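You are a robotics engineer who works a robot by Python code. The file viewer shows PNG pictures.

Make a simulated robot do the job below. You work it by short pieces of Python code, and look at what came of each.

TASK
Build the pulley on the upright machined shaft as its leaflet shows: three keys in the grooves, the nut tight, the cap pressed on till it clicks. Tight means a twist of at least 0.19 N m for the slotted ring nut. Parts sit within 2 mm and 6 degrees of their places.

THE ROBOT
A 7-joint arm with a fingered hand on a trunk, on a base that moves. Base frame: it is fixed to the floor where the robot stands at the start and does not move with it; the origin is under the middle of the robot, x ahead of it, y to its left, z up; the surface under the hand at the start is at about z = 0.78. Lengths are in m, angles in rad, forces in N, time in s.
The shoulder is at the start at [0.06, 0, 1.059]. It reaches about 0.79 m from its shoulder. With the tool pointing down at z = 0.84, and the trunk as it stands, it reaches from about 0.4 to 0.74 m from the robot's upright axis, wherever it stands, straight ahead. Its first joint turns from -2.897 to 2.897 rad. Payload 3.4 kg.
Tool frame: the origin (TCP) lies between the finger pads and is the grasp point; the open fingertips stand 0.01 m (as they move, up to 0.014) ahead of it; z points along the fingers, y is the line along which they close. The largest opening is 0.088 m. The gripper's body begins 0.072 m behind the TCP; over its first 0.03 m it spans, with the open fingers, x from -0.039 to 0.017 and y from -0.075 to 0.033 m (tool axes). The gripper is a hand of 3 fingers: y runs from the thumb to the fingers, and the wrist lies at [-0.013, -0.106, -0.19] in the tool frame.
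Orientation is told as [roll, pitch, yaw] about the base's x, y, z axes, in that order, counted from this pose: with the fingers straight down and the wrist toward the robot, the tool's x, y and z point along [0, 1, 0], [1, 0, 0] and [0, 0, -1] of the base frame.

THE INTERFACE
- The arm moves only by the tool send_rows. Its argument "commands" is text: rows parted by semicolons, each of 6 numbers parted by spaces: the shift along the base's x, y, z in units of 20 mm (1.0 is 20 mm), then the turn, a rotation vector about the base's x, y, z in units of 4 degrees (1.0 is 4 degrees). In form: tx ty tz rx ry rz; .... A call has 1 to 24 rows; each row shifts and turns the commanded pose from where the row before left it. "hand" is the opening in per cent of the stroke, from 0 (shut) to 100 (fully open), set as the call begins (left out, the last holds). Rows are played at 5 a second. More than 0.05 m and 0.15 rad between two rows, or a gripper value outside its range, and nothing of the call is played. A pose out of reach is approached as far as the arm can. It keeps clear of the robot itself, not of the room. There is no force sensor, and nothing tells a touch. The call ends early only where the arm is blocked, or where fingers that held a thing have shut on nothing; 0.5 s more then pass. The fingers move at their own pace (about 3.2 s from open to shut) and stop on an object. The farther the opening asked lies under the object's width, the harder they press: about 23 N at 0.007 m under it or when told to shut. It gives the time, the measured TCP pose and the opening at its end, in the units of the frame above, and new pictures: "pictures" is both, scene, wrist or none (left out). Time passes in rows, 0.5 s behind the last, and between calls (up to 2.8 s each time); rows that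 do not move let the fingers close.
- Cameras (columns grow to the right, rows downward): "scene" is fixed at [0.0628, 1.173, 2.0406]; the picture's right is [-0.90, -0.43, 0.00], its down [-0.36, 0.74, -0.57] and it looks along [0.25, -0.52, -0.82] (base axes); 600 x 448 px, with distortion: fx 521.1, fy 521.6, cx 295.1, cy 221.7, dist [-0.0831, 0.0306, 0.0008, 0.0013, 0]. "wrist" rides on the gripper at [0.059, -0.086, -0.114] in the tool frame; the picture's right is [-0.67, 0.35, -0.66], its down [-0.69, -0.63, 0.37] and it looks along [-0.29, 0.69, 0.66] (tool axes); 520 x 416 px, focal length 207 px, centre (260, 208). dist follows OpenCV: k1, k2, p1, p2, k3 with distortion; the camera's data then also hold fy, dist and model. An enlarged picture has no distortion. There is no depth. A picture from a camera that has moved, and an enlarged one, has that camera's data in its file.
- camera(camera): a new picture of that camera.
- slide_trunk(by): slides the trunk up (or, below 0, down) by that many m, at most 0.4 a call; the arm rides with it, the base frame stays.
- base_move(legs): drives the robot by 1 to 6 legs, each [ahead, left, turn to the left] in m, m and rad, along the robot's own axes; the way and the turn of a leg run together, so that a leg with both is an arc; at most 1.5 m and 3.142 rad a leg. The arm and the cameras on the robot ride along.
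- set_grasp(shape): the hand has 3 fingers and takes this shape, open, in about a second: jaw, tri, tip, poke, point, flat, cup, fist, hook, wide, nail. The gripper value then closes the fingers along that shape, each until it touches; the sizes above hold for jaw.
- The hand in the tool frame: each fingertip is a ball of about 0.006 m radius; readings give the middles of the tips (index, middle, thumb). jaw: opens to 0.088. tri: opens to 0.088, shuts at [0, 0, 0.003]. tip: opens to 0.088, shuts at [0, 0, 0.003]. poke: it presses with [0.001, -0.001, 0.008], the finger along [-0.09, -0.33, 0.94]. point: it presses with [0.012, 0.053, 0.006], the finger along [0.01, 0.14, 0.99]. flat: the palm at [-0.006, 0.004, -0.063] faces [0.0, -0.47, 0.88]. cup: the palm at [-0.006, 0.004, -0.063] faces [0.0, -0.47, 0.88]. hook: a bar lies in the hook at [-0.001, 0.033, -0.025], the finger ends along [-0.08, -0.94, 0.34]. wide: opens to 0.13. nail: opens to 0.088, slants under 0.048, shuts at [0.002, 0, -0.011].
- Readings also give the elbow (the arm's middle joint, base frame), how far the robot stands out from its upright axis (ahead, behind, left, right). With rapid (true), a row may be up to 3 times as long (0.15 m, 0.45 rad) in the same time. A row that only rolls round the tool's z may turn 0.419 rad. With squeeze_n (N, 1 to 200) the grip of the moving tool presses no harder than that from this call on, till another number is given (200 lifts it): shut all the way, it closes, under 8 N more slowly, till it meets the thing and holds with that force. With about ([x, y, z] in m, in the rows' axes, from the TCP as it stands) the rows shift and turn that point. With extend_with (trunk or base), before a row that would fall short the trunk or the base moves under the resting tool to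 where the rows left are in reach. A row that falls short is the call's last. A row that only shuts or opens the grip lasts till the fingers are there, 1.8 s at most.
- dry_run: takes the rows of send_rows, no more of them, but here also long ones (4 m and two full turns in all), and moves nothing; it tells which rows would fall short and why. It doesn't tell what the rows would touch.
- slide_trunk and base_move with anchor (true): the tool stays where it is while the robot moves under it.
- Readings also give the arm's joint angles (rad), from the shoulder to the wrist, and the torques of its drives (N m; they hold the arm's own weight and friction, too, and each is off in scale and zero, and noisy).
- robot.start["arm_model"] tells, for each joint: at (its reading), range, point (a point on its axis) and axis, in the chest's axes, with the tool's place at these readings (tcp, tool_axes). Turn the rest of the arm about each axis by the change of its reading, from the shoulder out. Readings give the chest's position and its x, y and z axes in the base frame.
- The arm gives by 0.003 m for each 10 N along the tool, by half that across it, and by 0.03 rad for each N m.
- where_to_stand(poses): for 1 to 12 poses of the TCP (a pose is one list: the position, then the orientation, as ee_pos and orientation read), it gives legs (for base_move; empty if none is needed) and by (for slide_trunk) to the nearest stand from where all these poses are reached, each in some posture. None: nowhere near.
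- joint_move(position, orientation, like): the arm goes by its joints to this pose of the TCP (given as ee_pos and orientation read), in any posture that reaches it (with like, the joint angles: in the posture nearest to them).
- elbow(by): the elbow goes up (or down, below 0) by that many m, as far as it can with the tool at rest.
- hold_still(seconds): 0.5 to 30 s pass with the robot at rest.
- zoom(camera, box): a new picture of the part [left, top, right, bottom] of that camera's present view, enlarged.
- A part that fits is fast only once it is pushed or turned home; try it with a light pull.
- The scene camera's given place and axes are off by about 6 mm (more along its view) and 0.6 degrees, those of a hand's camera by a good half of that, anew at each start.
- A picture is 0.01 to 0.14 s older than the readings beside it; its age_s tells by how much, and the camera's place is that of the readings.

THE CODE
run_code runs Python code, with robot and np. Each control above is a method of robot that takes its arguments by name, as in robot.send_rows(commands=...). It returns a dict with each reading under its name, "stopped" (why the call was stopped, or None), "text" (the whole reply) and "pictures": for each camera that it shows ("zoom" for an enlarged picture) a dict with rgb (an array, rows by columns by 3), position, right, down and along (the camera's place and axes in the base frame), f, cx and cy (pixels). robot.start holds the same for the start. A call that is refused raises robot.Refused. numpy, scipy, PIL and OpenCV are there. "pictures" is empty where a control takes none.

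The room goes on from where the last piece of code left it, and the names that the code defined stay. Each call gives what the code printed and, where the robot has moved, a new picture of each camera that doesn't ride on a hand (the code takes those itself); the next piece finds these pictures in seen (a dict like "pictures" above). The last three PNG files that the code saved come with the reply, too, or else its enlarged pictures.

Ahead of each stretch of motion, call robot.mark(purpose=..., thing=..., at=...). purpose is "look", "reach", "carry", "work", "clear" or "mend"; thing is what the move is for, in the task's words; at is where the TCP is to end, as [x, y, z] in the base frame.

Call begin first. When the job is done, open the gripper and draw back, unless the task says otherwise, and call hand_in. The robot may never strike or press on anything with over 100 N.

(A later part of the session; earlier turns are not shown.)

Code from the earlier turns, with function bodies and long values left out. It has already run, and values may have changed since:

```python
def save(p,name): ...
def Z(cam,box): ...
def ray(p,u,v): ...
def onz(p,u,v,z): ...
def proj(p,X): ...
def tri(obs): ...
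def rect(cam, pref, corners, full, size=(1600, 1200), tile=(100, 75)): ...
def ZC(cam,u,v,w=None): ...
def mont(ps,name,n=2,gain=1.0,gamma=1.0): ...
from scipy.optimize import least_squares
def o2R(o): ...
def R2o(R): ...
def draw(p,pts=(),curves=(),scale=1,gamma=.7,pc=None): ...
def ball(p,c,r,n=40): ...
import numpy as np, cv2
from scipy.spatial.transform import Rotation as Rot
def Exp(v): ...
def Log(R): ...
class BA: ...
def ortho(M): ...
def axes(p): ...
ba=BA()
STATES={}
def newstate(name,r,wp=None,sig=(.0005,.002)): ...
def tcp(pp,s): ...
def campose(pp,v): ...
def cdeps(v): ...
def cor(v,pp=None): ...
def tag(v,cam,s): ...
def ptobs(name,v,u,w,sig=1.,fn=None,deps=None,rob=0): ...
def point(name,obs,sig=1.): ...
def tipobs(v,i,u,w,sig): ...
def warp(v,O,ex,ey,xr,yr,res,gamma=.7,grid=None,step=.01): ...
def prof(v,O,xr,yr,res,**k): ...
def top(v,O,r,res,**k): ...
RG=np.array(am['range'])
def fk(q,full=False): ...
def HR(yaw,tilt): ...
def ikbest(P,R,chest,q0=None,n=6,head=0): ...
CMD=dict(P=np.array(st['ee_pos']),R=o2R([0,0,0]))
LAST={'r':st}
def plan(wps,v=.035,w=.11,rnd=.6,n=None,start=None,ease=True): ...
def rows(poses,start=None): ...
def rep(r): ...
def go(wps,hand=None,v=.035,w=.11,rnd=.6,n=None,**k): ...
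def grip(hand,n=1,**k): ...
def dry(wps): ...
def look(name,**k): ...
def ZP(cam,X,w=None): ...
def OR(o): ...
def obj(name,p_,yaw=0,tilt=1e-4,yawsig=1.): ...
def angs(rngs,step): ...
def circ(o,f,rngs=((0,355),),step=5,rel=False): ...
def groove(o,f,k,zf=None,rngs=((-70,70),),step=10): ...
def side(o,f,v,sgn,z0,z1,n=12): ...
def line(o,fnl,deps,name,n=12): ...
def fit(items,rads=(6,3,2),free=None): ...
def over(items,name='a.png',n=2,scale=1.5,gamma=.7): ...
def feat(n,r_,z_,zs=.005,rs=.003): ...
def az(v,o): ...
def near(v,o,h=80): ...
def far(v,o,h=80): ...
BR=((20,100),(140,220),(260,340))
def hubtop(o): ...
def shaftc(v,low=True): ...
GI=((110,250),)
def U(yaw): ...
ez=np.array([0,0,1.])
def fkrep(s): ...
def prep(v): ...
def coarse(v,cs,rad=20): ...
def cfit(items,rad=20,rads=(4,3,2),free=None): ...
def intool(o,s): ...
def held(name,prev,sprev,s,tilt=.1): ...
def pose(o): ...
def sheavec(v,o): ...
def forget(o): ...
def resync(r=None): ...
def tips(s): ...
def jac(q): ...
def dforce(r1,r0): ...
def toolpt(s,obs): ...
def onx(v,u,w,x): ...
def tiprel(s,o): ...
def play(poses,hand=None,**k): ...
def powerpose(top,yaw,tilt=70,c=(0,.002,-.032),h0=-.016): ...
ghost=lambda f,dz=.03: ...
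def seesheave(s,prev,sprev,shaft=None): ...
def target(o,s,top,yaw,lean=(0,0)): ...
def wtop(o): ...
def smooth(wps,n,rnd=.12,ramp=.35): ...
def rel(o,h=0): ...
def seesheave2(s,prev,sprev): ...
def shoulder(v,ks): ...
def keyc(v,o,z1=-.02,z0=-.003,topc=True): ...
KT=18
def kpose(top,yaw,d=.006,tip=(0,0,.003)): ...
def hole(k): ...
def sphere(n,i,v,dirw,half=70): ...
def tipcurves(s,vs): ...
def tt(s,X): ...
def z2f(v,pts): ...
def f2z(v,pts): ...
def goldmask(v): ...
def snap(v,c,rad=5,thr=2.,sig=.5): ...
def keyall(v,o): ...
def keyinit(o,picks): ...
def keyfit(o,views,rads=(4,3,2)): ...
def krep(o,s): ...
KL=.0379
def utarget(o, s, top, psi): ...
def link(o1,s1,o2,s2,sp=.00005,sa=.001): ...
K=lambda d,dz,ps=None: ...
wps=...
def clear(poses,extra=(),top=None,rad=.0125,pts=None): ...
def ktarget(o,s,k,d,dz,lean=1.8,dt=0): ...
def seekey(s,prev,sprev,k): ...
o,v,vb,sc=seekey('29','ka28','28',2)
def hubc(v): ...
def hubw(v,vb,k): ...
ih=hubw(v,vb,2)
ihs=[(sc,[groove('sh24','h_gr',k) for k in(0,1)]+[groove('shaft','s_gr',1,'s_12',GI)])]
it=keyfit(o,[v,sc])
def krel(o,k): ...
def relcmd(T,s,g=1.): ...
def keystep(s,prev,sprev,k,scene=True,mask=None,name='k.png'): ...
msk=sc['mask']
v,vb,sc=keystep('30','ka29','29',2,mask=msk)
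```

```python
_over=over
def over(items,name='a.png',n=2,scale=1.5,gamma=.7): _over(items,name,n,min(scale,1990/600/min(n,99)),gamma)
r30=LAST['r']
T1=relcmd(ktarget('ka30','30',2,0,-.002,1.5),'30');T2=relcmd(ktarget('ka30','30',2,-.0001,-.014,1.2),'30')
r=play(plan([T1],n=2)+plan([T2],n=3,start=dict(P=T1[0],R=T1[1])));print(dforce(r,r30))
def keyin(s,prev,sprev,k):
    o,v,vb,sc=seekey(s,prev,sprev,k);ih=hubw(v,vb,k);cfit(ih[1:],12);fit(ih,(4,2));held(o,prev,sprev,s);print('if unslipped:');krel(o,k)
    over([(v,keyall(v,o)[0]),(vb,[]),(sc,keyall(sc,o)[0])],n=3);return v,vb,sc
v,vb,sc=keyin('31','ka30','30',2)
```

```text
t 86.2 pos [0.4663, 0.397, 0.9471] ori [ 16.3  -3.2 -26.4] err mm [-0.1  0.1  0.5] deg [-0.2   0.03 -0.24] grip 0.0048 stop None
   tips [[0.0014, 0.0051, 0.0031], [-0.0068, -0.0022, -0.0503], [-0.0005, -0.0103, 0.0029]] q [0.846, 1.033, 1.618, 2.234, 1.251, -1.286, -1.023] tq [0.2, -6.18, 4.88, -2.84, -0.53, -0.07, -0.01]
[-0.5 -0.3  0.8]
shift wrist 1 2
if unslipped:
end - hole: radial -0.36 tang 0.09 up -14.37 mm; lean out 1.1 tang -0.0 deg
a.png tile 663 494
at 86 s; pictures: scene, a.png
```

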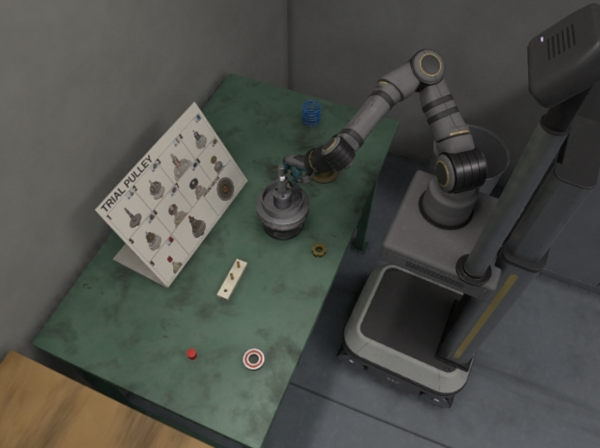

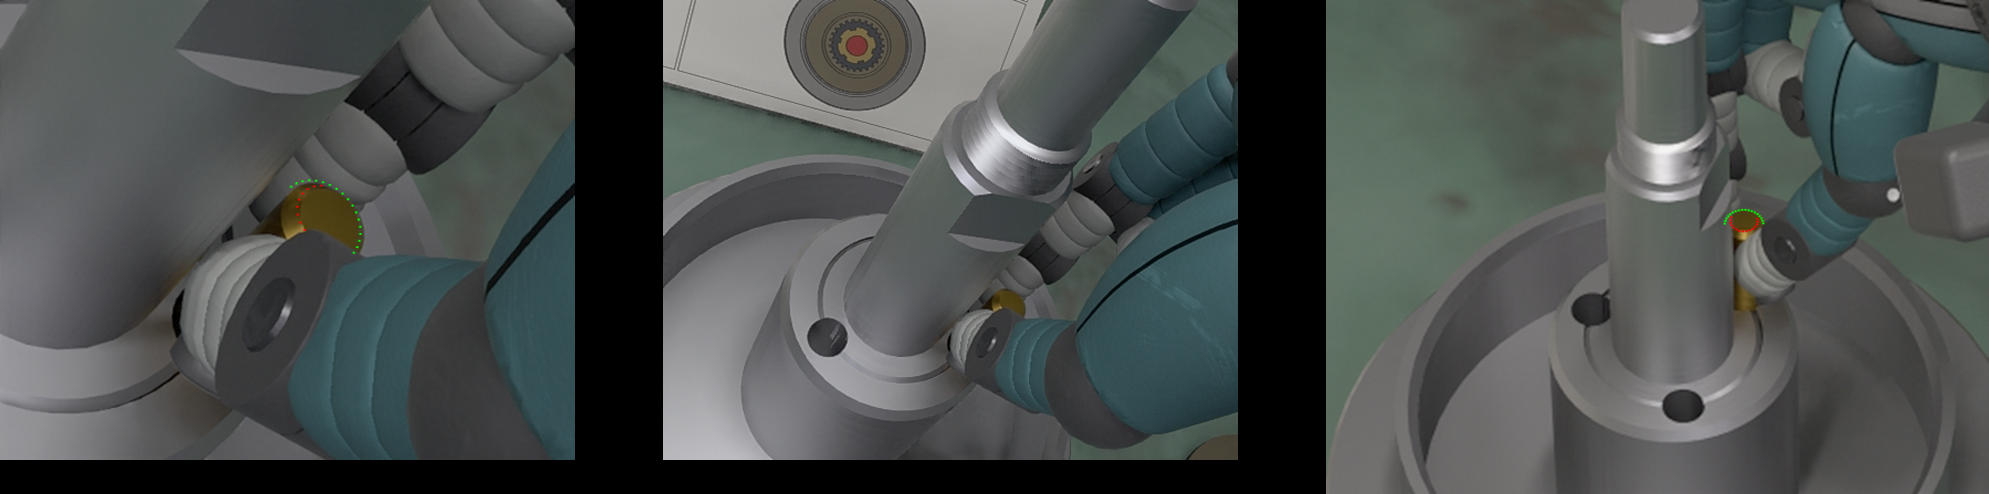

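```python
r=go([(CMD['P']-.008*ez,None)],n=2)
H,e,psi=hole(2)
robot.mark(purpose='clear',thing='first key',at=(CMD['P']+.02*ez+.008*e).tolist())
r=grip(24)
r=go([(CMD['P']+.018*ez+.008*e,None)],n=2)
def keyhome(s,k,nm):
    look(s);H=hole(k)[0];v=ZP('wrist',H+.01*ez,70);vb=ZP('wrist',ba.p['shaft'][:3]-.07*ez,170);sc=ZP('scene',ba.p['shaft'][:3]-.085*ez,50)
    ih=hubw(v,vb,k);cfit(ih[1:],12);obj(nm,H+(KL-.028)*ez,0,.01,1e-3)
    over([(v,keyall(v,nm)[0]),ih[1],(sc,keyall(sc,nm)[0])],n=3);return v,vb,sc
v,vb,sc=keyhome('32',2,'kaH')
```

```text
t 86.9 pos [0.4668, 0.3965, 0.9405] ori [ 16.5  -3.2 -26.5] err mm [ 0.4 -0.4  1.9] deg [-0.04 -0.05 -0.34] grip 0.0048 stop None
   tips [[0.0014, 0.0051, 0.0031], [-0.0068, -0.0022, -0.0503], [-0.0005, -0.0103, 0.0029]] q [0.838, 1.037, 1.593, 2.241, 1.23, -1.278, -1.004] tq [0.04, -6.37, 4.76, -2.58, -0.54, -0.07, -0.02]
t 88.5 pos [0.4641, 0.3975, 0.9387] ori [ 16.4  -3.2 -26.5] err mm [-2.3  0.6  0.1] deg [-0.07  0.03 -0.29] grip 0.0219 stop None
   tips [[0.0006, 0.0164, 0.004], [-0.007, -0.003, -0.0412], [0.0007, -0.0173, 0.0015]] q [0.838, 1.035, 1.593, 2.244, 1.23, -1.279, -1.0] tq [0.04, -6.58, 4.98, -2.68, -0.47, -0.09, -0.01]
t 90.0 pos [0.4625, 0.3908, 0.9581] ori [ 16.4  -3.2 -26.5] err mm [-0.3  1.   1.5] deg [-0.07  0.03 -0.29] grip 0.0219 stop None
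   tips [[0.0006, 0.0164, 0.004], [-0.0073, -0.0031, -0.0397], [0.0007, -0.0173, 0.0015]] q [0.892, 1.018, 1.662, 2.25, 1.285, -1.285, -1.047] tq [-0.43, -6.79, 4.78, -3.03, -0.5, -0.06, -0.01]
shift wrist 1 3
a.png tile 663 494
at 90 s; pictures: scene, a.png
```

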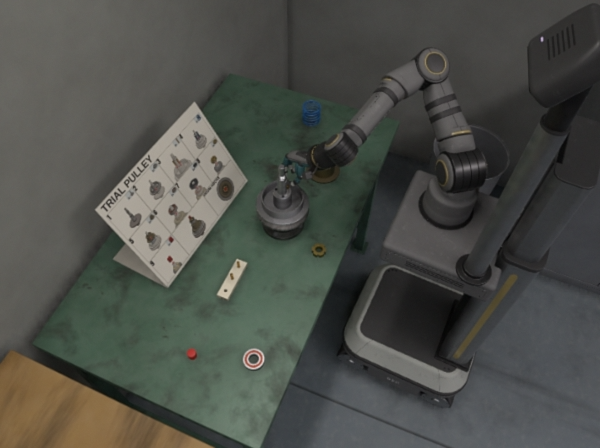

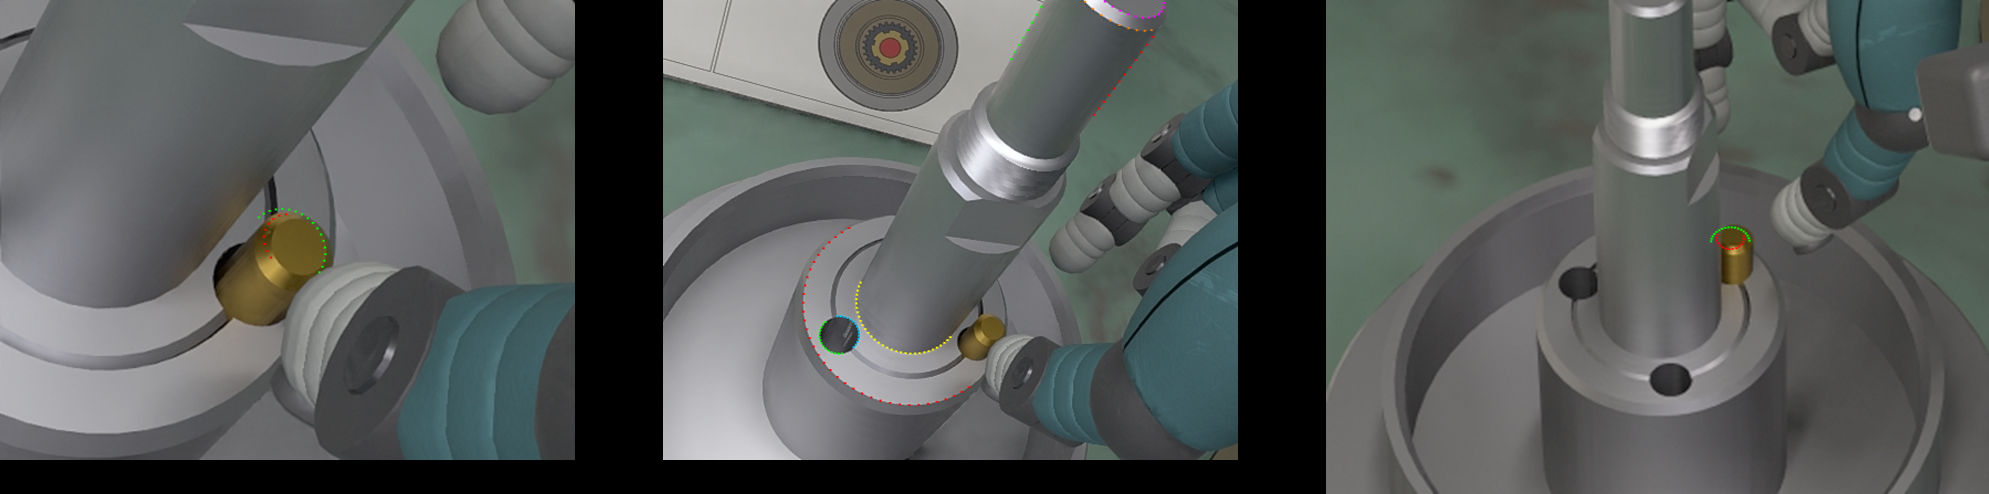

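```python
for o in('ka','kb','kc'): ba.obs('z_'+o,lambda pp,o=o:(pp[o][2:3]-.818)/.0004,[o],0)
ba.solve();[pose(o) for o in('ka','kb','kc')]
Pk,Rk=kpose(ba.p['kb'][:3],40,tip=(0,-.0015,.0028));H,e,psi=hole(2)
wps=[(CMD['P']+.06*ez+.015*e,None),([.462,.40,1.075],HR(-15,KT)),([.49,.55,1.05],HR(15,KT)),(Pk+.07*ez,Rk),(Pk+.011*ez,Rk)]
ps_=smooth(wps,18,rnd=.04,ramp=.2);print(clear(ps_,[[0,.017,.003,.006],[0,-.017,.003,.007]]))
H1,e1,psi1=hole(1)
dry(ps_+[(Pk+.03*ez,Rk),kpose(H1+.1*e1+.09*ez,75),kpose(H1+.02*e1+.06*ez,psi1),kpose(H1+.015*ez,psi1)])
m,q=ikbest(*kpose(H1+.03*ez,psi1),np.array(LAST['r']['chest position']),LAST['r']['joint angles'],n=4);print(m,q,fk(q,True)[2]+LAST['r']['chest position'])
```

```text
ka pos [506.52 687.36 818.11] axis lean x,y deg [-0.08 -0.17] yaw 0.0 sd [0.44 0.43 0.36 0.26 0.57 0.06]
kb pos [509.21 647.29 818.  ] axis lean x,y deg [0.11 0.09] yaw 0.0 sd [0.58 0.5  0.4  0.94 1.5  0.06]
kc pos [511.86 607.09 818.  ] axis lean x,y deg [ 0.55 -0.75] yaw 0.0 sd [0.75 0.73 0.4  1.8  2.08 0.06]
[(10, 1), (14, 1), (22, 1), (18, 0), (28, 0), (32, 0), (47, 1), (71, 13), (94, 3), (93, 15), (79, 15), (71, 15), (64, 17), (50, 17), (44, 17), (44, 17), (42, 17), (40, 17)]
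would fall short: row 20, 21, 22 (row 20: joint 7 at its end (1 is at the shoulder); short by 0.053 m and 0.14 rad; another posture of the arm reaches the last pose; with extend_with the robot looks for a place from which the rows are in reach)
fingertips at the last pose, as now bent (base frame): [[0.45, 0.42, 0.938], [0.455, 0.448, 0.977], [0.477, 0.44, 0.939]]
1.4019851946045492e-09 [-0.4281  0.9893  0.3601  0.8706 -0.4994  2.0071 -2.9314] [[0.0611 0.246  0.9062]
 [0.0612 0.2459 1.0597]
 [0.1207 0.2729 1.1026]
 [0.2703 0.3544 1.1759]
 [0.3562 0.4145 1.1833]
 [0.5116 0.548  1.1318]
 [0.4861 0.5103 1.0786]]
at 90 s; pictures: scene
```

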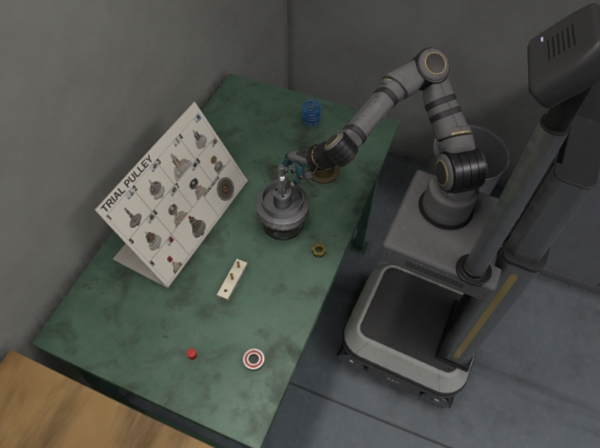

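```python
def ik3(P,R,chest,q3,flip,head=0):
    Rh=Exp([0,0,-head]);Pl=Rh@(np.array(P)-chest);Rl=Rh@R;Wc=Pl+Rl@[-.0128,-.1058,-.19]
    f=lambda x:fk(np.r_[x[0],x[1],q3,x[2],0,0,0],True)[2][5]-Wc
    s=least_squares(f,[-np.arctan2(Wc[1],Wc[0]-.06)+.5*np.sin(q3),.8+.3*abs(q3),1.4],max_nfev=30)
    if np.abs(s.fun).max()>.001: return None
    q=np.r_[s.x[:2],q3,s.x[2],0,0,0];Rz=fk(np.zeros(7))[1];M=Rz@fk(q)[1].T@Rl@Rz.T
    a,b,c=Rot.from_matrix(M).as_euler('ZYZ')
    if flip<0: a,b,c=a+np.pi,-b,c+np.pi
    q[4:]=(np.array([a,b,c])+np.pi)%(2*np.pi)-np.pi;return q
def margin(q): return np.minimum(q-RG[:,0],RG[:,1]-q).min()
ch=np.array(LAST['r']['chest position']);print(ik3(CMD['P'],CMD['R'],ch,1.662,-1))
H0,e0,psi0=hole(0)
for nm,T,chs in [('hole1',kpose(H1+.03*ez,psi1),[ch,ch+[0,.15,.05]]),('hole0',kpose(H0+.03*ez,psi0),[ch,ch+[0,.18,0],ch+[0,.18,.05]])]:
  for c_ in chs:
    print(nm,c_)
    for q3 in(-2,-1.5,-1,-.5,0,.5,1,1.5,2):
        q=ik3(*T,c_,q3,-1);q2=ik3(*T,c_,q3,1)
        if q is not None: print('  ',np.round(q,2),round(margin(q),2),'|',np.round(q2[4:],2),round(margin(q2),2))
```

```text
[ 1.3124 -0.4384  1.662   2.2602 -3.0128 -0.1886 -2.2049]
hole1 [0.0006 0.2467 1.0594]
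   [-1.02  1.63 -2.    0.87 -1.88 -2.29 -0.59] -0.29 | [1.26 2.29 2.55] -0.29
   [-1.07  1.39 -1.5   0.87 -2.32 -2.11 -0.46] -0.1 | [0.82 2.11 2.69] -0.1
   [-0.99  1.16 -1.    0.87 -2.73 -1.99 -0.27] 0.02 | [0.42 1.99 2.87] 0.02
   [-0.81  1.01 -0.5   0.87 -3.09 -1.95 -0.08] -0.22 | [0.06 1.95 3.06] -0.06
   [-0.59  0.97  0.    0.87  2.87 -1.97  0.09] -0.01 | [-0.27  1.97 -3.05] -0.05
   [-0.37  1.01  0.5   0.87  2.55 -2.04  0.25] -0.03 | [-0.59  2.04 -2.89] -0.03
   [-0.19  1.16  1.    0.87  2.19 -2.16  0.4 ] -0.15 | [-0.95  2.16 -2.74] -0.15
   [-0.12  1.39  1.5   0.87  1.76 -2.35  0.5 ] -0.34 | [-1.38  2.35 -2.64] -0.34
   [-0.16  1.63  2.    0.87  1.22 -2.56  0.48] -0.55 | [-1.92  2.56 -2.67] -0.55
hole1 [0.0006 0.3967 1.1094]
   [-1.03  1.91 -2.    1.44 -1.92 -2.05 -1.06] -0.04 | [1.22 2.05 2.08] -0.04
   [-1.11  1.43 -1.5   1.44 -2.4  -1.71 -0.83] 0.3 | [0.74 1.71 2.31] 0.3
   [-0.97  1.01 -1.    1.44 -2.89 -1.53 -0.5 ] -0.03 | [0.25 1.53 2.64] 0.36
   [-0.67  0.8  -0.5   1.44  3.02 -1.51 -0.23] -0.16 | [-0.12  1.51  2.91] 0.09
   [-0.33  0.74  0.    1.44  2.74 -1.57 -0.03] 0.13 | [-0.41  1.57  3.12] -0.11
   [ 0.02  0.8   0.5   1.44  2.46 -1.68  0.16] 0.33 | [-0.68  1.68 -2.99] 0.02
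   [ 0.31  1.02  1.    1.44  2.14 -1.88  0.34] 0.13 | [-1.    1.88 -2.8 ] 0.13
   [ 0.46  1.43  1.5   1.44  1.71 -2.23  0.48] -0.22 | [-1.43  2.23 -2.66] -0.22
   [ 0.38  1.91  2.    1.44  1.07 -2.63  0.37] -0.62 | [-2.07  2.63 -2.77] -0.62
hole0 [0.0006 0.2467 1.0594]
   [-0.7   1.7  -2.    1.14 -0.6  -2.34  1.62] -0.33 | [ 2.54  2.34 -1.52] -0.33
   [-0.76  1.35 -1.5   1.14 -1.27 -2.09  1.39] -0.09 | [ 1.87  2.09 -1.75] -0.09
   [-0.65  1.04 -1.    1.14 -1.77 -1.82  1.38] 0.19 | [ 1.38  1.82 -1.76] 0.19
   [-0.42  0.86 -0.5   1.14 -2.14 -1.62  1.46] 0.39 | [ 1.    1.62 -1.68] 0.39
   [-0.14  0.81  0.    1.14 -2.47 -1.48  1.59] 0.39 | [ 0.67  1.48 -1.56] 0.53
   [ 0.15  0.86  0.5   1.14 -2.82 -1.39  1.75] 0.04 | [ 0.32  1.39 -1.39] 0.62
   [ 0.38  1.04  1.    1.14  3.03 -1.37  1.97] -0.17 | [-0.11  1.37 -1.17] 0.64
   [ 0.49  1.35  1.5   1.14  2.5  -1.47  2.23] 0.36 | [-0.64  1.47 -0.91] 0.54
   [ 0.43  1.7   2.    1.14  1.97 -1.71  2.42] 0.3 | [-1.17  1.71 -0.73] 0.3
hole0 [0.0006 0.4267 1.0594]
   [-0.32  1.68 -2.    1.08 -0.79 -2.49  1.22] -0.49 | [ 2.35  2.49 -1.92] -0.49
   [-0.38  1.36 -1.5   1.08 -1.45 -2.24  1.04] -0.24 | [ 1.69  2.24 -2.1 ] -0.24
   [-0.28  1.07 -1.    1.08 -1.92 -1.99  1.08] 0.02 | [ 1.22  1.99 -2.06] 0.02
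   [-0.06  0.9  -0.5   1.08 -2.28 -1.8   1.19] 0.2 | [ 0.86  1.8  -1.95] 0.2
   [ 0.21  0.84  0.    1.08 -2.6  -1.69  1.33] 0.26 | [ 0.54  1.69 -1.81] 0.32
   [ 0.49  0.9   0.5   1.08 -2.93 -1.62  1.5 ] -0.07 | [ 0.21  1.62 -1.64] 0.39
   [ 0.71  1.07  1.    1.08  2.96 -1.62  1.71] -0.1 | [-0.18  1.62 -1.43] 0.39
   [ 0.81  1.36  1.5   1.08  2.5  -1.72  1.95] 0.29 | [-0.65  1.72 -1.19] 0.29
   [ 0.75  1.68  2.    1.08  2.01 -1.94  2.13] 0.07 | [-1.13  1.94 -1.01] 0.07
hole0 [0.0006 0.4267 1.1094]
   [-0.33  1.8  -2.    1.12 -0.71 -2.45  1.19] -0.44 | [ 2.43  2.45 -1.95] -0.44
   [-0.4   1.47 -1.5   1.12 -1.38 -2.19  0.99] -0.19 | [ 1.76  2.19 -2.15] -0.19
   [-0.29  1.16 -1.    1.12 -1.87 -1.92  1.01] 0.09 | [ 1.27  1.92 -2.13] 0.09
   [-0.06  0.97 -0.5   1.12 -2.26 -1.72  1.12] 0.29 | [ 0.88  1.72 -2.02] 0.29
   [ 0.21  0.92  0.    1.12 -2.61 -1.59  1.27] 0.26 | [ 0.54  1.59 -1.87] 0.42
   [ 0.49  0.97  0.5   1.12 -2.97 -1.52  1.46] -0.1 | [ 0.18  1.52 -1.68] 0.49
   [ 0.72  1.16  1.    1.12  2.89 -1.53  1.69] -0.03 | [-0.25  1.53 -1.45] 0.48
   [ 0.82  1.47  1.5   1.12  2.39 -1.66  1.93] 0.34 | [-0.75  1.66 -1.21] 0.34
   [ 0.76  1.8   2.    1.12  1.9  -1.91  2.09] 0.1 | [-1.24  1.91 -1.05] 0.1
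at 90 s; pictures: none, as the robot has not moved
```

```python
def ik3(P,R,chest,q3,flip,head=0):
    Rh=Exp([0,0,-head]);Pl=Rh@(np.array(P)-chest);Rl=Rh@R;Wc=Pl+Rl@[-.0128,-.1058,-.19]
    f=lambda x:fk(np.r_[x[0],x[1],q3,x[2],0,0,0],True)[2][5]-Wc
    s=least_squares(f,[-np.arctan2(Wc[1],Wc[0]-.06)+.7*np.sin(q3),.8+.3*abs(q3),1.6],max_nfev=40,bounds=([-3,0,.35],[3,2.5,2.8]))
    if np.abs(s.fun).max()>.001: return None
    q=np.r_[s.x[:2],q3,s.x[2],0,0,0];Rz=fk(np.zeros(7))[1];M=Rz@fk(q)[1].T@Rl@Rz.T
    a,b,c=Rot.from_matrix(M).as_euler('ZYZ')
    if flip<0: a,b,c=a+np.pi,-b,c+np.pi
    q[4:]=(np.array([a,b,c])+np.pi)%(2*np.pi)-np.pi;return q
A=(np.array([.462,.40,1.075]),HR(-15,KT));qa=ik3(*A,ch,1.7,-1);print(qa)
Pk,Rk=kpose(ba.p['kb'][:3],40,tip=(0,-.0015,.0028))
for q3 in (0,.3,.6,1.): print(q3,ik3(Pk+.07*ez,Rk,ch,q3,1),ik3(Pk,Rk,ch,q3,1))
qb=ik3(Pk+.07*ez,Rk,ch,.6,1)
path=[fk(qa+(qb-qa)*t) for t in np.linspace(0,1,13)];path=[(a+ch,b) for a,b in path]
for (a,b),c in zip(path,clear(path)): print(a,np.round(np.degrees(R2o(b))),c)
```

```text
None
0 [-0.5934  0.8665  0.      1.2814  0.7592  0.4632 -0.5972] [-0.5933  1.0243  0.      1.2481  0.9706  0.382  -0.8288]
0.3 [-0.4017  0.8889  0.3     1.2813  0.328   0.3973 -0.3365] [-0.4041  1.049   0.3     1.2481  0.443   0.2902 -0.5049]
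0.6 [-0.2208  0.9589  0.6     1.2813 -0.2103  0.3893  0.0199] [-0.2257  1.1256  0.6     1.248  -0.3065  0.2798  0.0294]
1.0 [-0.02    1.1392  1.      1.2812 -0.9153  0.5053  0.4373] [-0.0282  1.3177  1.      1.248  -1.1302  0.4336  0.521 ]
Traceback (most recent call last):
  File "code59", line 15, in <module>
    path=[fk(qa+(qb-qa)*t) for t in np.linspace(0,1,13)];path=[(a+ch,b) for a,b in path]
                 ~~^~~
TypeError: unsupported operand type(s) for -: 'float' and 'NoneType'
at 90 s; pictures: none, as the robot has not moved
```

```python
def iknear(P,R,q0,chest=None):
    chest=np.array(LAST['r']['chest position']) if chest is None else chest;q0=np.array(q0)
    def f(q):
        a,b=fk(q);return np.r_[(a+chest-P)*300,Log(b@R.T)*100,(q-q0)]
    return least_squares(f,q0,max_nfev=80).x
for A in [(np.array([.462,.40,1.075]),HR(-15,KT)),(np.array([.475,.48,1.07]),HR(-10,KT))]:
    qa=iknear(*A,LAST['r']['joint angles']);print(qa)
    for yaw,q3,dz in((40,.3,.09),(15,.2,.09)):
        Pk,Rk=kpose(ba.p['kb'][:3],yaw);qb=ik3(Pk+dz*ez,Rk,ch,q3,1);print(yaw,qb)
        path=[fk(qa+(qb-qa)*t) for t in np.linspace(0,1,9)];path=[(a+ch,b) for a,b in path]
        for (a,b),c in zip(path,clear(path)): print('   ',a,np.round(np.degrees(R2o(b))),c)
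```

```text
[ 0.9631  1.0888  2.0117  2.0478  1.5659 -1.3752 -1.5152]
40 [-0.4002  0.8437  0.3     1.2884  0.3087  0.4311 -0.3022]
    [0.462 0.4   1.075] [ 18.  -0. -15.] (37, 0)
    [0.5099 0.4545 1.0522] [ 26.  -3. -15.] (38, 3)
    [0.5443 0.5064 1.0283] [ 32.  -6. -12.] (45, 15)
    [0.5634 0.5549 1.0047] [ 37. -10.  -7.] (34, 15)
    [0.5671 0.5983 0.9812] [ 38. -13.   1.] (29, 17)
    [0.5576 0.6329 0.9574] [ 37. -14.  11.] (19, 17)
    [0.5402 0.6542 0.9339] [ 33. -13.  23.] (22, 17)
    [0.5221 0.6587 0.9142] [26. -8. 33.] (34, 17)
    [0.51   0.6465 0.905 ] [18.  0. 40.] (55, 17)
15 [-0.5546  0.7441  0.2     1.441  -0.5064  0.2854  0.9344]
    [0.462 0.4   1.075] [ 18.  -0. -15.] (37, 0)
    [0.5183 0.4577 1.0586] [ 29.  -6. -20.] (47, 3)
    [0.5517 0.5188 1.0441] [ 40. -10. -20.] (50, 15)
    [0.5596 0.5807 1.0275] [ 48. -13. -14.] (50, 15)
    [0.5452 0.6358 1.0037] [ 51. -14.  -5.] (51, 17)
    [0.5187 0.6738 0.9705] [ 49. -12.   7.] (51, 17)
    [0.4955 0.687  0.9336] [42. -7. 16.] (57, 17)
    [0.4903 0.6752 0.9059] [31. -2. 19.] (68, 17)
    [0.5097 0.6462 0.905 ] [18. -0. 15.] (87, 17)
[ 0.6655  1.017   1.8545  1.8719  1.5432 -1.3262 -1.4935]
40 [-0.4002  0.8437  0.3     1.2884  0.3087  0.4311 -0.3022]
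    [0.475 0.48  1.07 ] [ 18.  -0. -10.] (62, 0)
    [0.5165 0.525  1.0504] [ 25.  -5. -10.] (87, 15)
    [0.5457 0.5669 1.0325] [ 31. -10.  -8.] (74, 15)
    [0.5609 0.6056 1.0149] [ 36. -14.  -3.] (73, 16)
    [0.5622 0.6392 0.9956] [ 37. -17.   5.] (58, 17)
    [0.5522 0.6639 0.9729] [ 36. -17.  15.] (47, 17)
    [0.536  0.6751 0.9474] [ 31. -15.  25.] (44, 17)
    [0.52   0.6694 0.9225] [25. -9. 34.] (46, 17)
    [0.51   0.6465 0.905 ] [18.  0. 40.] (55, 17)
15 [-0.5546  0.7441  0.2     1.441  -0.5064  0.2854  0.9344]
    [0.475 0.48  1.07 ] [ 18.  -0. -10.] (62, 0)
    [0.5235 0.5293 1.0582] [ 29.  -8. -15.] (90, 15)
    [0.5498 0.5809 1.0507] [ 40. -14. -15.] (85, 15)
    [0.5524 0.6325 1.0401] [ 47. -17. -10.] (91, 16)
    [0.5356 0.6766 1.0194] [ 50. -18.  -1.] (81, 17)
    [0.5104 0.7036 0.9868] [ 48. -16.  10.] (77, 17)
    [0.4908 0.7068 0.9478] [ 41. -10.  18.] (77, 17)
    [0.4888 0.6857 0.9152] [31. -3. 20.] (79, 17)
    [0.5097 0.6462 0.905 ] [18. -0. 15.] (87, 17)
at 90 s; pictures: none, as the robot has not moved
```

```python
Pk,Rk=kpose(ba.p['kb'][:3],30,tip=(0,-.0015,.0028))
robot.mark(purpose='reach',thing='second key',at=Pk.tolist())
r=go([(CMD['P']+.06*ez+.015*e,None),([.462,.395,1.07],HR(-18,KT)),([.475,.48,1.08],HR(-10,KT))],rnd=.5)
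Rj=HR(25,KT);qb=ik3(Pk+.07*ez,Rj,ch,.15,1);print(qb)
r=robot.joint_move(position=(Pk+.07*ez).tolist(),orientation=R2o(Rj).tolist(),like=qb.tolist());CMD.update(P=Pk+.07*ez,R=Rj);rep(r);print(r['chest position'])
r=go([(Pk+.011*ez,Rk)],n=4)
def keyhover(s,o,yaw):
    look(s);v=ZP('wrist',ba.p[o][:3]-.004*ez,86);s_=ZP('scene',ba.p[o][:3],50)
    it=[(v,[circ(o,'k_top',step=15),circ(o,'k_r',far(v,o,80),15),side(o,'k_r',v,-1,-.003,-.02),side(o,'k_r',v,1,-.002,-.005,4)]),(s_,keyc(s_,o))]
    cfit(it,24,(3,2,2));pose(o);a,b=tcp(ba.p,s);d=kpose(ba.p[o][:3],yaw,.0065,(0,-.0015,.0028))[0]-a;print('move',d*1000);over(it,scale=1.2);return d
d=keyhover('33','kb',30)
```

```text
t 92.0 pos [0.4744, 0.4798, 1.0816] ori [ 17.5   0.  -10.4] err mm [-0.6 -0.2  1.6] deg [-0.46  0.08 -0.37] grip 0.0219 stop None
   tips [[0.0006, 0.0164, 0.004], [-0.0073, -0.0031, -0.0397], [0.0007, -0.0173, 0.0015]] q [0.668, 0.974, 1.859, 1.836, 1.59, -1.328, -1.518] tq [-0.05, -7.35, 5.01, -3.15, -0.48, 0.27, 0.03]
[-0.5474  0.8077  0.15    1.3964  0.1179  0.2489  0.1779]
t 94.7 pos [0.5127, 0.6484, 0.8844] ori [18.1  0.3 25. ] err mm [ 1.8  1.1 -0.3] deg [-0.03  0.3   0.04] grip 0.0219 stop None
   tips [[0.0006, 0.0164, 0.004], [-0.0073, -0.0031, -0.0397], [0.0007, -0.0173, 0.0015]] q [-0.555, 0.81, 0.131, 1.386, 0.171, 0.262, 0.133] tq [-0.28, -12.52, 0.38, -5.49, 0.02, -0.42, 0.03]
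[0.0007, 0.2474, 1.0591]
t 96.0 pos [0.5125, 0.6465, 0.8249] ori [18.  0. 30.] err mm [ 1.6 -0.8 -0.8] deg [-0.01 -0.    0.02] grip 0.0219 stop None
   tips [[0.0006, 0.0164, 0.004], [-0.0073, -0.0031, -0.0397], [0.0007, -0.0173, 0.0015]] q [-0.436, 0.974, 0.279, 1.342, 0.14, 0.178, -0.03] tq [0.3, -13.27, 1.72, -5.05, 0.03, -0.5, -0.05]
shift wrist 4 -5
shift scene 0 0
kb pos [509.17 647.43 818.06] axis lean x,y deg [ 0.22 -0.04] yaw 0.0 sd [0.4  0.36 0.33 0.21 0.39 0.06]
move [ -1.2588   0.9652 -10.018 ]
a.png tile 720 536
at 96 s; pictures: scene, a.png
```

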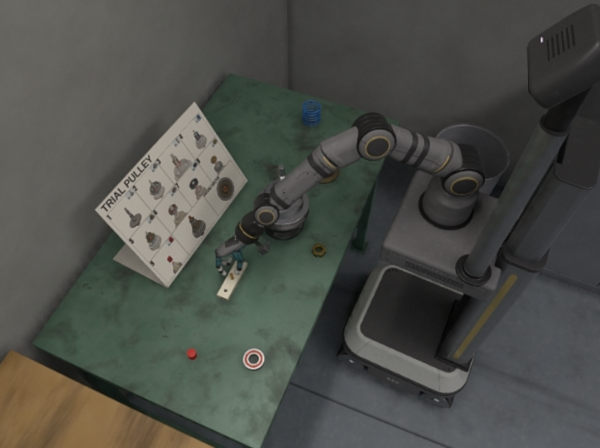

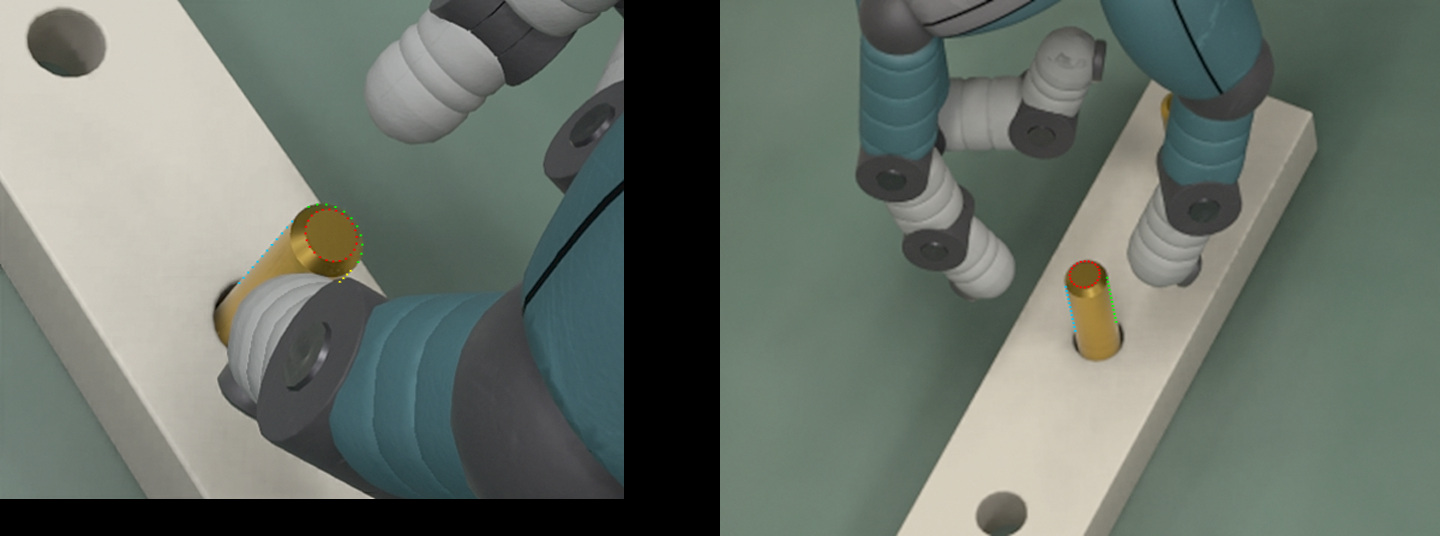

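```python
r=go([(CMD['P']+d,None)],n=2)
r=grip(0,n=2,squeeze_n=8)
robot.mark(purpose='carry',thing='second key',at=kpose(H0+.015*ez,psi0)[0].tolist())
r=go([(CMD['P']+.03*ez,None)],n=4)
def keylift(s,o):
    look(s);a,b=tcp(ba.p,s);obj(o,a+b@[0,-.0018,.0027]+.0065*ez,0,.15,1e-3)
    v=ZP('wrist',ba.p[o][:3]-.01*ez,60);s_=ZP('scene',ba.p[o][:3]-.012*ez,33);return v,s_
def autopick(o,views,rad=30):
    picks=[]
    for v in views:
        tp,bt,md=keyall(v,o);O=ba.p[o];q=proj(cor(v),np.array([O[:3],O[:3]+ba.p['k_bot'][1]*OR(O)[:,2]]))
        im=np.asarray(v['rgb']).astype(float);g=np.clip((im[...,0]-im[...,2])/(im[...,0]+im[...,2]+10)*600,0,255)
        vv={k:x for k,x in v.items() if k not in('sm','id')};vv['rgb']=np.stack([g]*3,-1)
        picks.append((v,q[0]+coarse(vv,tp[1:]+md,rad),q[1]+coarse(vv,bt,rad)))
    print([(np.round(a),np.round(b)) for _,a,b in picks]);keyinit(o,picks)
o='kb34';v,s_=keylift('34',o);autopick(o,[v,s_]);it=keyfit(o,[v,s_]);krep(o,'34');over(it)
```

```text
t 96.7 pos [0.5113, 0.6478, 0.8154] ori [18.  0. 30.] err mm [ 1.6 -0.5 -0.2] deg [-0.01 -0.    0.02] grip 0.0219 stop None
   tips [[0.0006, 0.0164, 0.004], [-0.0073, -0.0031, -0.0397], [0.0007, -0.0173, 0.0015]] q [-0.44, 0.998, 0.281, 1.335, 0.138, 0.162, -0.033] tq [-0.02, -13.1, 1.63, -4.92, 0.1, -0.48, -0.02]
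t 98.9 pos [0.5113, 0.648, 0.8153] ori [18.  0. 30.] err mm [ 1.6 -0.3 -0.3] deg [-0.01 -0.    0.02] grip 0.0029 stop None
   tips [[0.0004, 0.0043, 0.004], [-0.0069, -0.0038, -0.0467], [-0.0001, -0.0108, 0.0029]] q [-0.44, 0.998, 0.279, 1.333, 0.138, 0.162, -0.033] tq [0.11, -13.7, 1.64, -4.81, 0.07, -0.46, -0.01]
t 100.2 pos [0.5107, 0.6477, 0.8464] ori [18.  -0.1 30. ] err mm [ 1.  -0.6  0.8] deg [ 0.05 -0.1   0.02] grip 0.0028 stop None
   tips [[0.0004, 0.0043, 0.004], [-0.0069, -0.0038, -0.0467], [-0.0001, -0.0108, 0.0029]] q [-0.447, 0.92, 0.267, 1.36, 0.145, 0.211, -0.01] tq [0.21, -13.89, 1.63, -4.71, 0.08, -0.41, -0.03]
[(array([316., 171.]), array([161., 330.])), (array([299., 202.]), array([321., 308.]))]
kb34 pos [508.44 647.23 849.77] axis lean x,y deg [ 0.52 -0.41] yaw 0.0 sd [0.48 0.43 0.82 0.13 0.18 0.06]
top in tool [ 1.1902 -2.2714 -3.5222] end in tool [-10.1463  -2.469   32.6216]
a.png tile 900 670
at 100 s; pictures: scene, a.png
```

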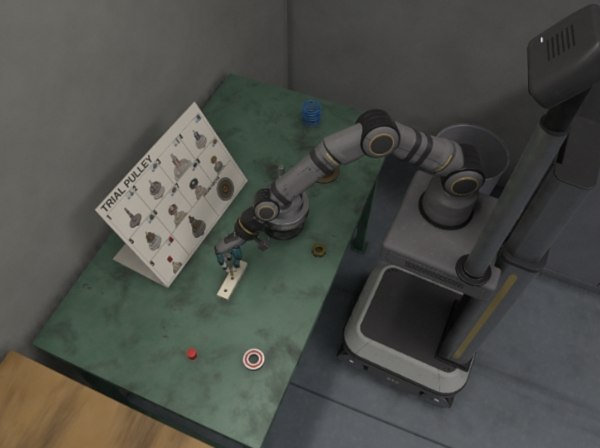

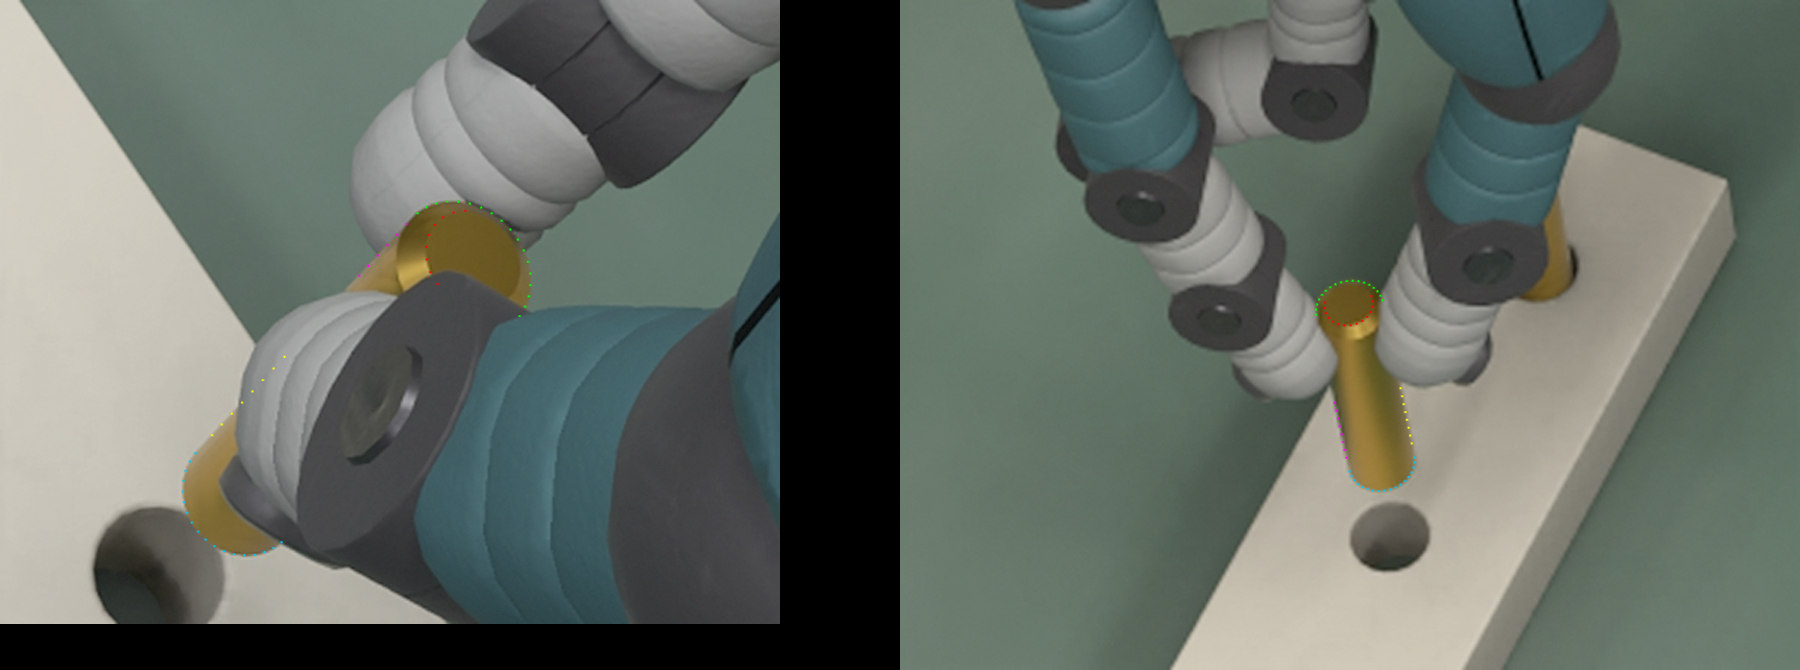

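```python
H,e,psi=hole(0);Tg=lambda p_,y_:utarget('kb34','34',p_,y_)
wps=[Tg([.515,.61,.985],45),Tg([.535,.49,1.02],78),Tg(H+.025*e+(KL+.04)*ez,psi),ktarget('kb34','34',0,.001,.006)]
ps_=smooth(wps,18,rnd=.05,ramp=.22);cl=clear(ps_,[[-.01,-.002,.029,.004]]);print(cl);rr=dry(ps_)
if 'every row' in rr['text'] and min(c[0] for c in cl[:-4])>8:
    r=play(ps_);o,v,vb,sc=seekey('35','kb34','34',0)
    ih=hubw(v,vb,0);cfit(ih[1:],12);fit(ih,(4,2));held(o,'kb34','34','35')
    autopick(o,[v,sc],24);it=keyfit(o,[v,sc]);krep(o,'35');krel(o,0);print('tcp-cmd',(tcp(ba.p,'35')[0]-CMD['P'])*1000)
    over([(v,it[0][1]+ih[0][1]),ih[1],it[1]],n=3)
```

```text
[(52, 17), (47, 17), (44, 17), (50, 17), (64, 17), (78, 16), (79, 16), (75, 15), (73, 15), (74, 15), (73, 5), (64, 5), (53, 3), (39, 3), (24, 1), (12, 1), (4, 1), (1, 1)]
every row is in reach
fingertips at the last pose, as now bent (base frame): [[0.491, 0.423, 0.965], [0.516, 0.416, 1.009], [0.494, 0.407, 0.965]]
t 104.1 pos [0.4936, 0.4184, 0.9688] ori [19.1 -0.3 93.6] err mm [-0.   0.   0.4] deg [-0.01 -0.08 -0.03] grip 0.0031 stop None
   tips [[0.0007, 0.0064, 0.0037], [-0.0069, -0.0038, -0.0467], [0.0, -0.011, 0.0025]] q [0.272, 0.948, 0.773, 1.08, 0.105, 1.426, -1.251] tq [-0.29, -12.27, 2.96, -4.41, 0.42, 0.08, 0.0]
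shift wrist 0 -4
[(array([379., 114.]), array([234., 259.])), (array([221., 154.]), array([236., 257.]))]
kb35 pos [494.29 417.01 971.97] axis lean x,y deg [2.6  3.46] yaw 63.54 sd [ 0.31  0.24  0.39  0.13  0.08 57.  ]
top in tool [ 0.6074 -1.1411 -3.0154] end in tool [-10.0058  -3.5717  33.3537]
end - hole: radial 1.18 tang -1.53 up 5.69 mm; lean out 2.8 tang 3.3 deg
tcp-cmd [ 0.2043 -0.2357  0.5329]
a.png tile 663 494
at 104 s; pictures: scene, a.png
```

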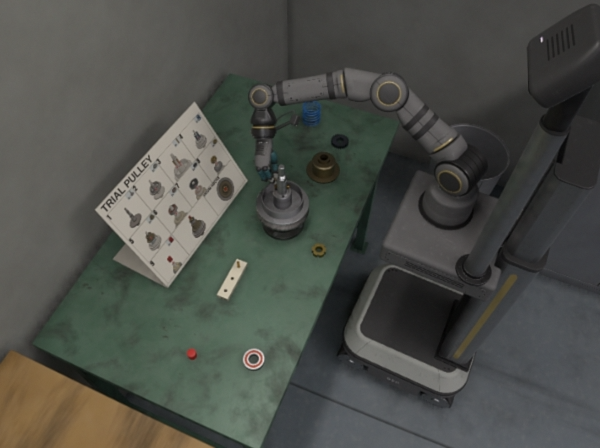

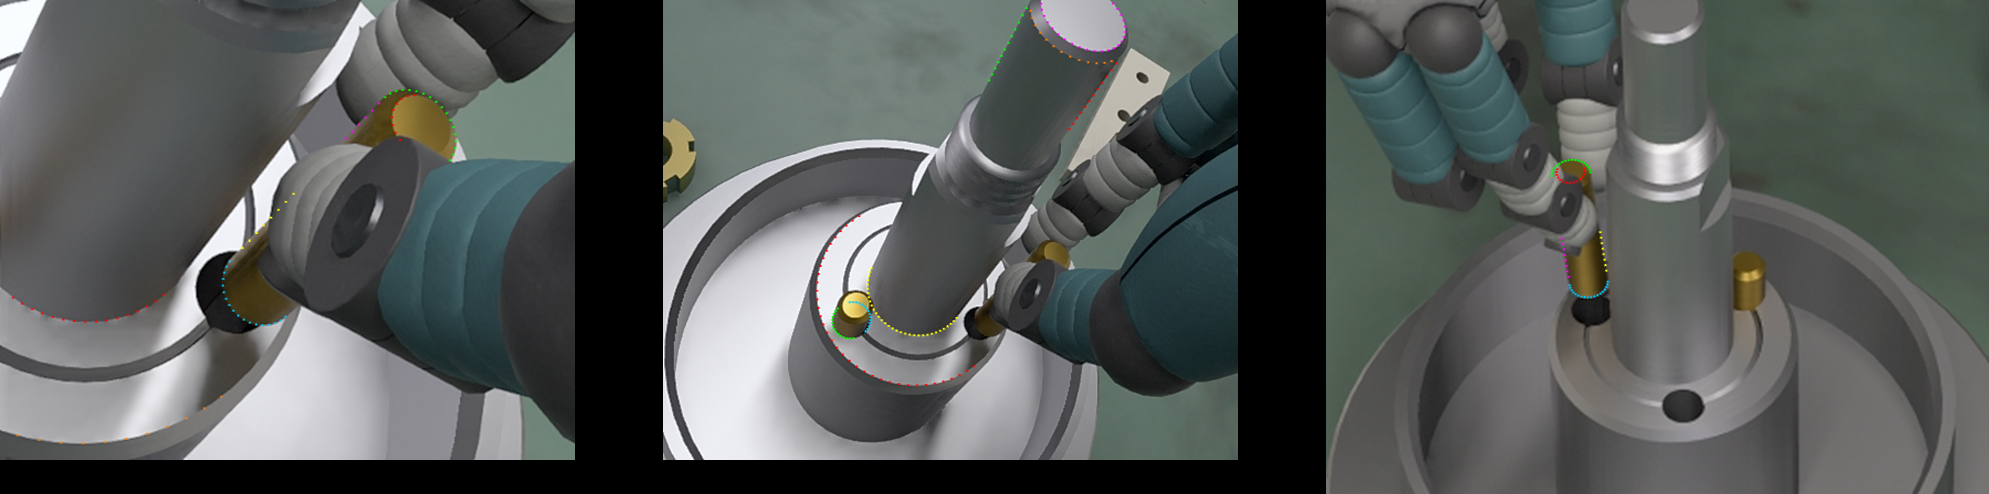

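```python
ba.drop('s_gr2s_12@w35');ba.drop('h_gr2None@w35');ba.solve()
def hubw(v,vb,k):
    a=k*120
    c1=[circ('sh24','h_top',((a-90,a-25),),rel=True),circ('shaft','s_12',((a-85,a-20),),rel=True)]
    c2=[circ('sh24','h_top',((a-200,a-25),),rel=True),circ('shaft','s_12',((a-85,a-20),),rel=True)]+shaftc(vb,False)
    return [(v,c1),(vb,c2)]
r=go([relcmd(ktarget('kb35','35',0,0,.0016,1.5),'35')],n=3)
v,vb,sc=keystep('36','kb35','35',0,name='b.png')
def feed(o,s,k,s2):
    E,z_=krel(o,k)
    if np.hypot(*(E-hole(k)[0])[:2])>.001: print('not centred');return
    r0=LAST['r'];T1=relcmd(ktarget(o,s,k,0,-.002,1.5),s);T2=relcmd(ktarget(o,s,k,-.0001,-.014,1.1),s)
    r=play(plan([T1],n=2)+plan([T2],n=3,start=dict(P=T1[0],R=T1[1])));print(dforce(r,r0));return keyin(s2,o,s,k)
feed('kb36','36',0,'37');
```

```text
t 105.1 pos [0.491, 0.4164, 0.9653] ori [18.  -3.6 93.6] err mm [-0.7 -1.4  0.8] deg [0.01 0.14 0.07] grip 0.0031 stop None
   tips [[0.0007, 0.0064, 0.0037], [-0.0069, -0.0038, -0.0467], [0.0, -0.011, 0.0025]] q [0.321, 0.949, 0.798, 1.131, 0.136, 1.384, -1.306] tq [0.52, -12.78, 3.66, -3.96, 0.57, 0.01, -0.03]
shift wrist -7 -4
kb36 pos [493.07 415.62 967.74] axis lean x,y deg [1.86 0.08] yaw 63.53 sd [ 0.27  0.22  0.36  0.13  0.08 57.  ]
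top in tool [ 0.4688 -1.1419 -3.0214] end in tool [-10.1397  -3.5694  33.3573]
end - hole: radial 0.71 tang -0.59 up 1.25 mm; lean out 1.9 tang -0.0 deg
tcp-cmd [ 0.8372 -0.8471  0.3434]
b.png tile 663 494
end - hole: radial 0.71 tang -0.59 up 1.25 mm; lean out 1.9 tang -0.0 deg
t 106.5 pos [0.4896, 0.4186, 0.9479] ori [17.1 -3.4 93.8] err mm [-0.8  0.3 -1.3] deg [-0.11 -0.09  0.2 ] grip 0.0031 stop None
   tips [[0.0007, 0.0064, 0.0037], [-0.0069, -0.0038, -0.0467], [0.0, -0.011, 0.0025]] q [0.333, 0.951, 0.794, 1.183, 0.131, 1.328, -1.333] tq [0.24, -12.49, 3.66, -3.95, 0.58, 0.1, -0.04]
[ 0.4 -0.2  0.1]
shift wrist -2 -3
if unslipped:
end - hole: radial -0.61 tang 0.47 up -14.96 mm; lean out 0.8 tang 0.2 deg
a.png tile 663 494
at 107 s; pictures: scene, b.png, a.png
```

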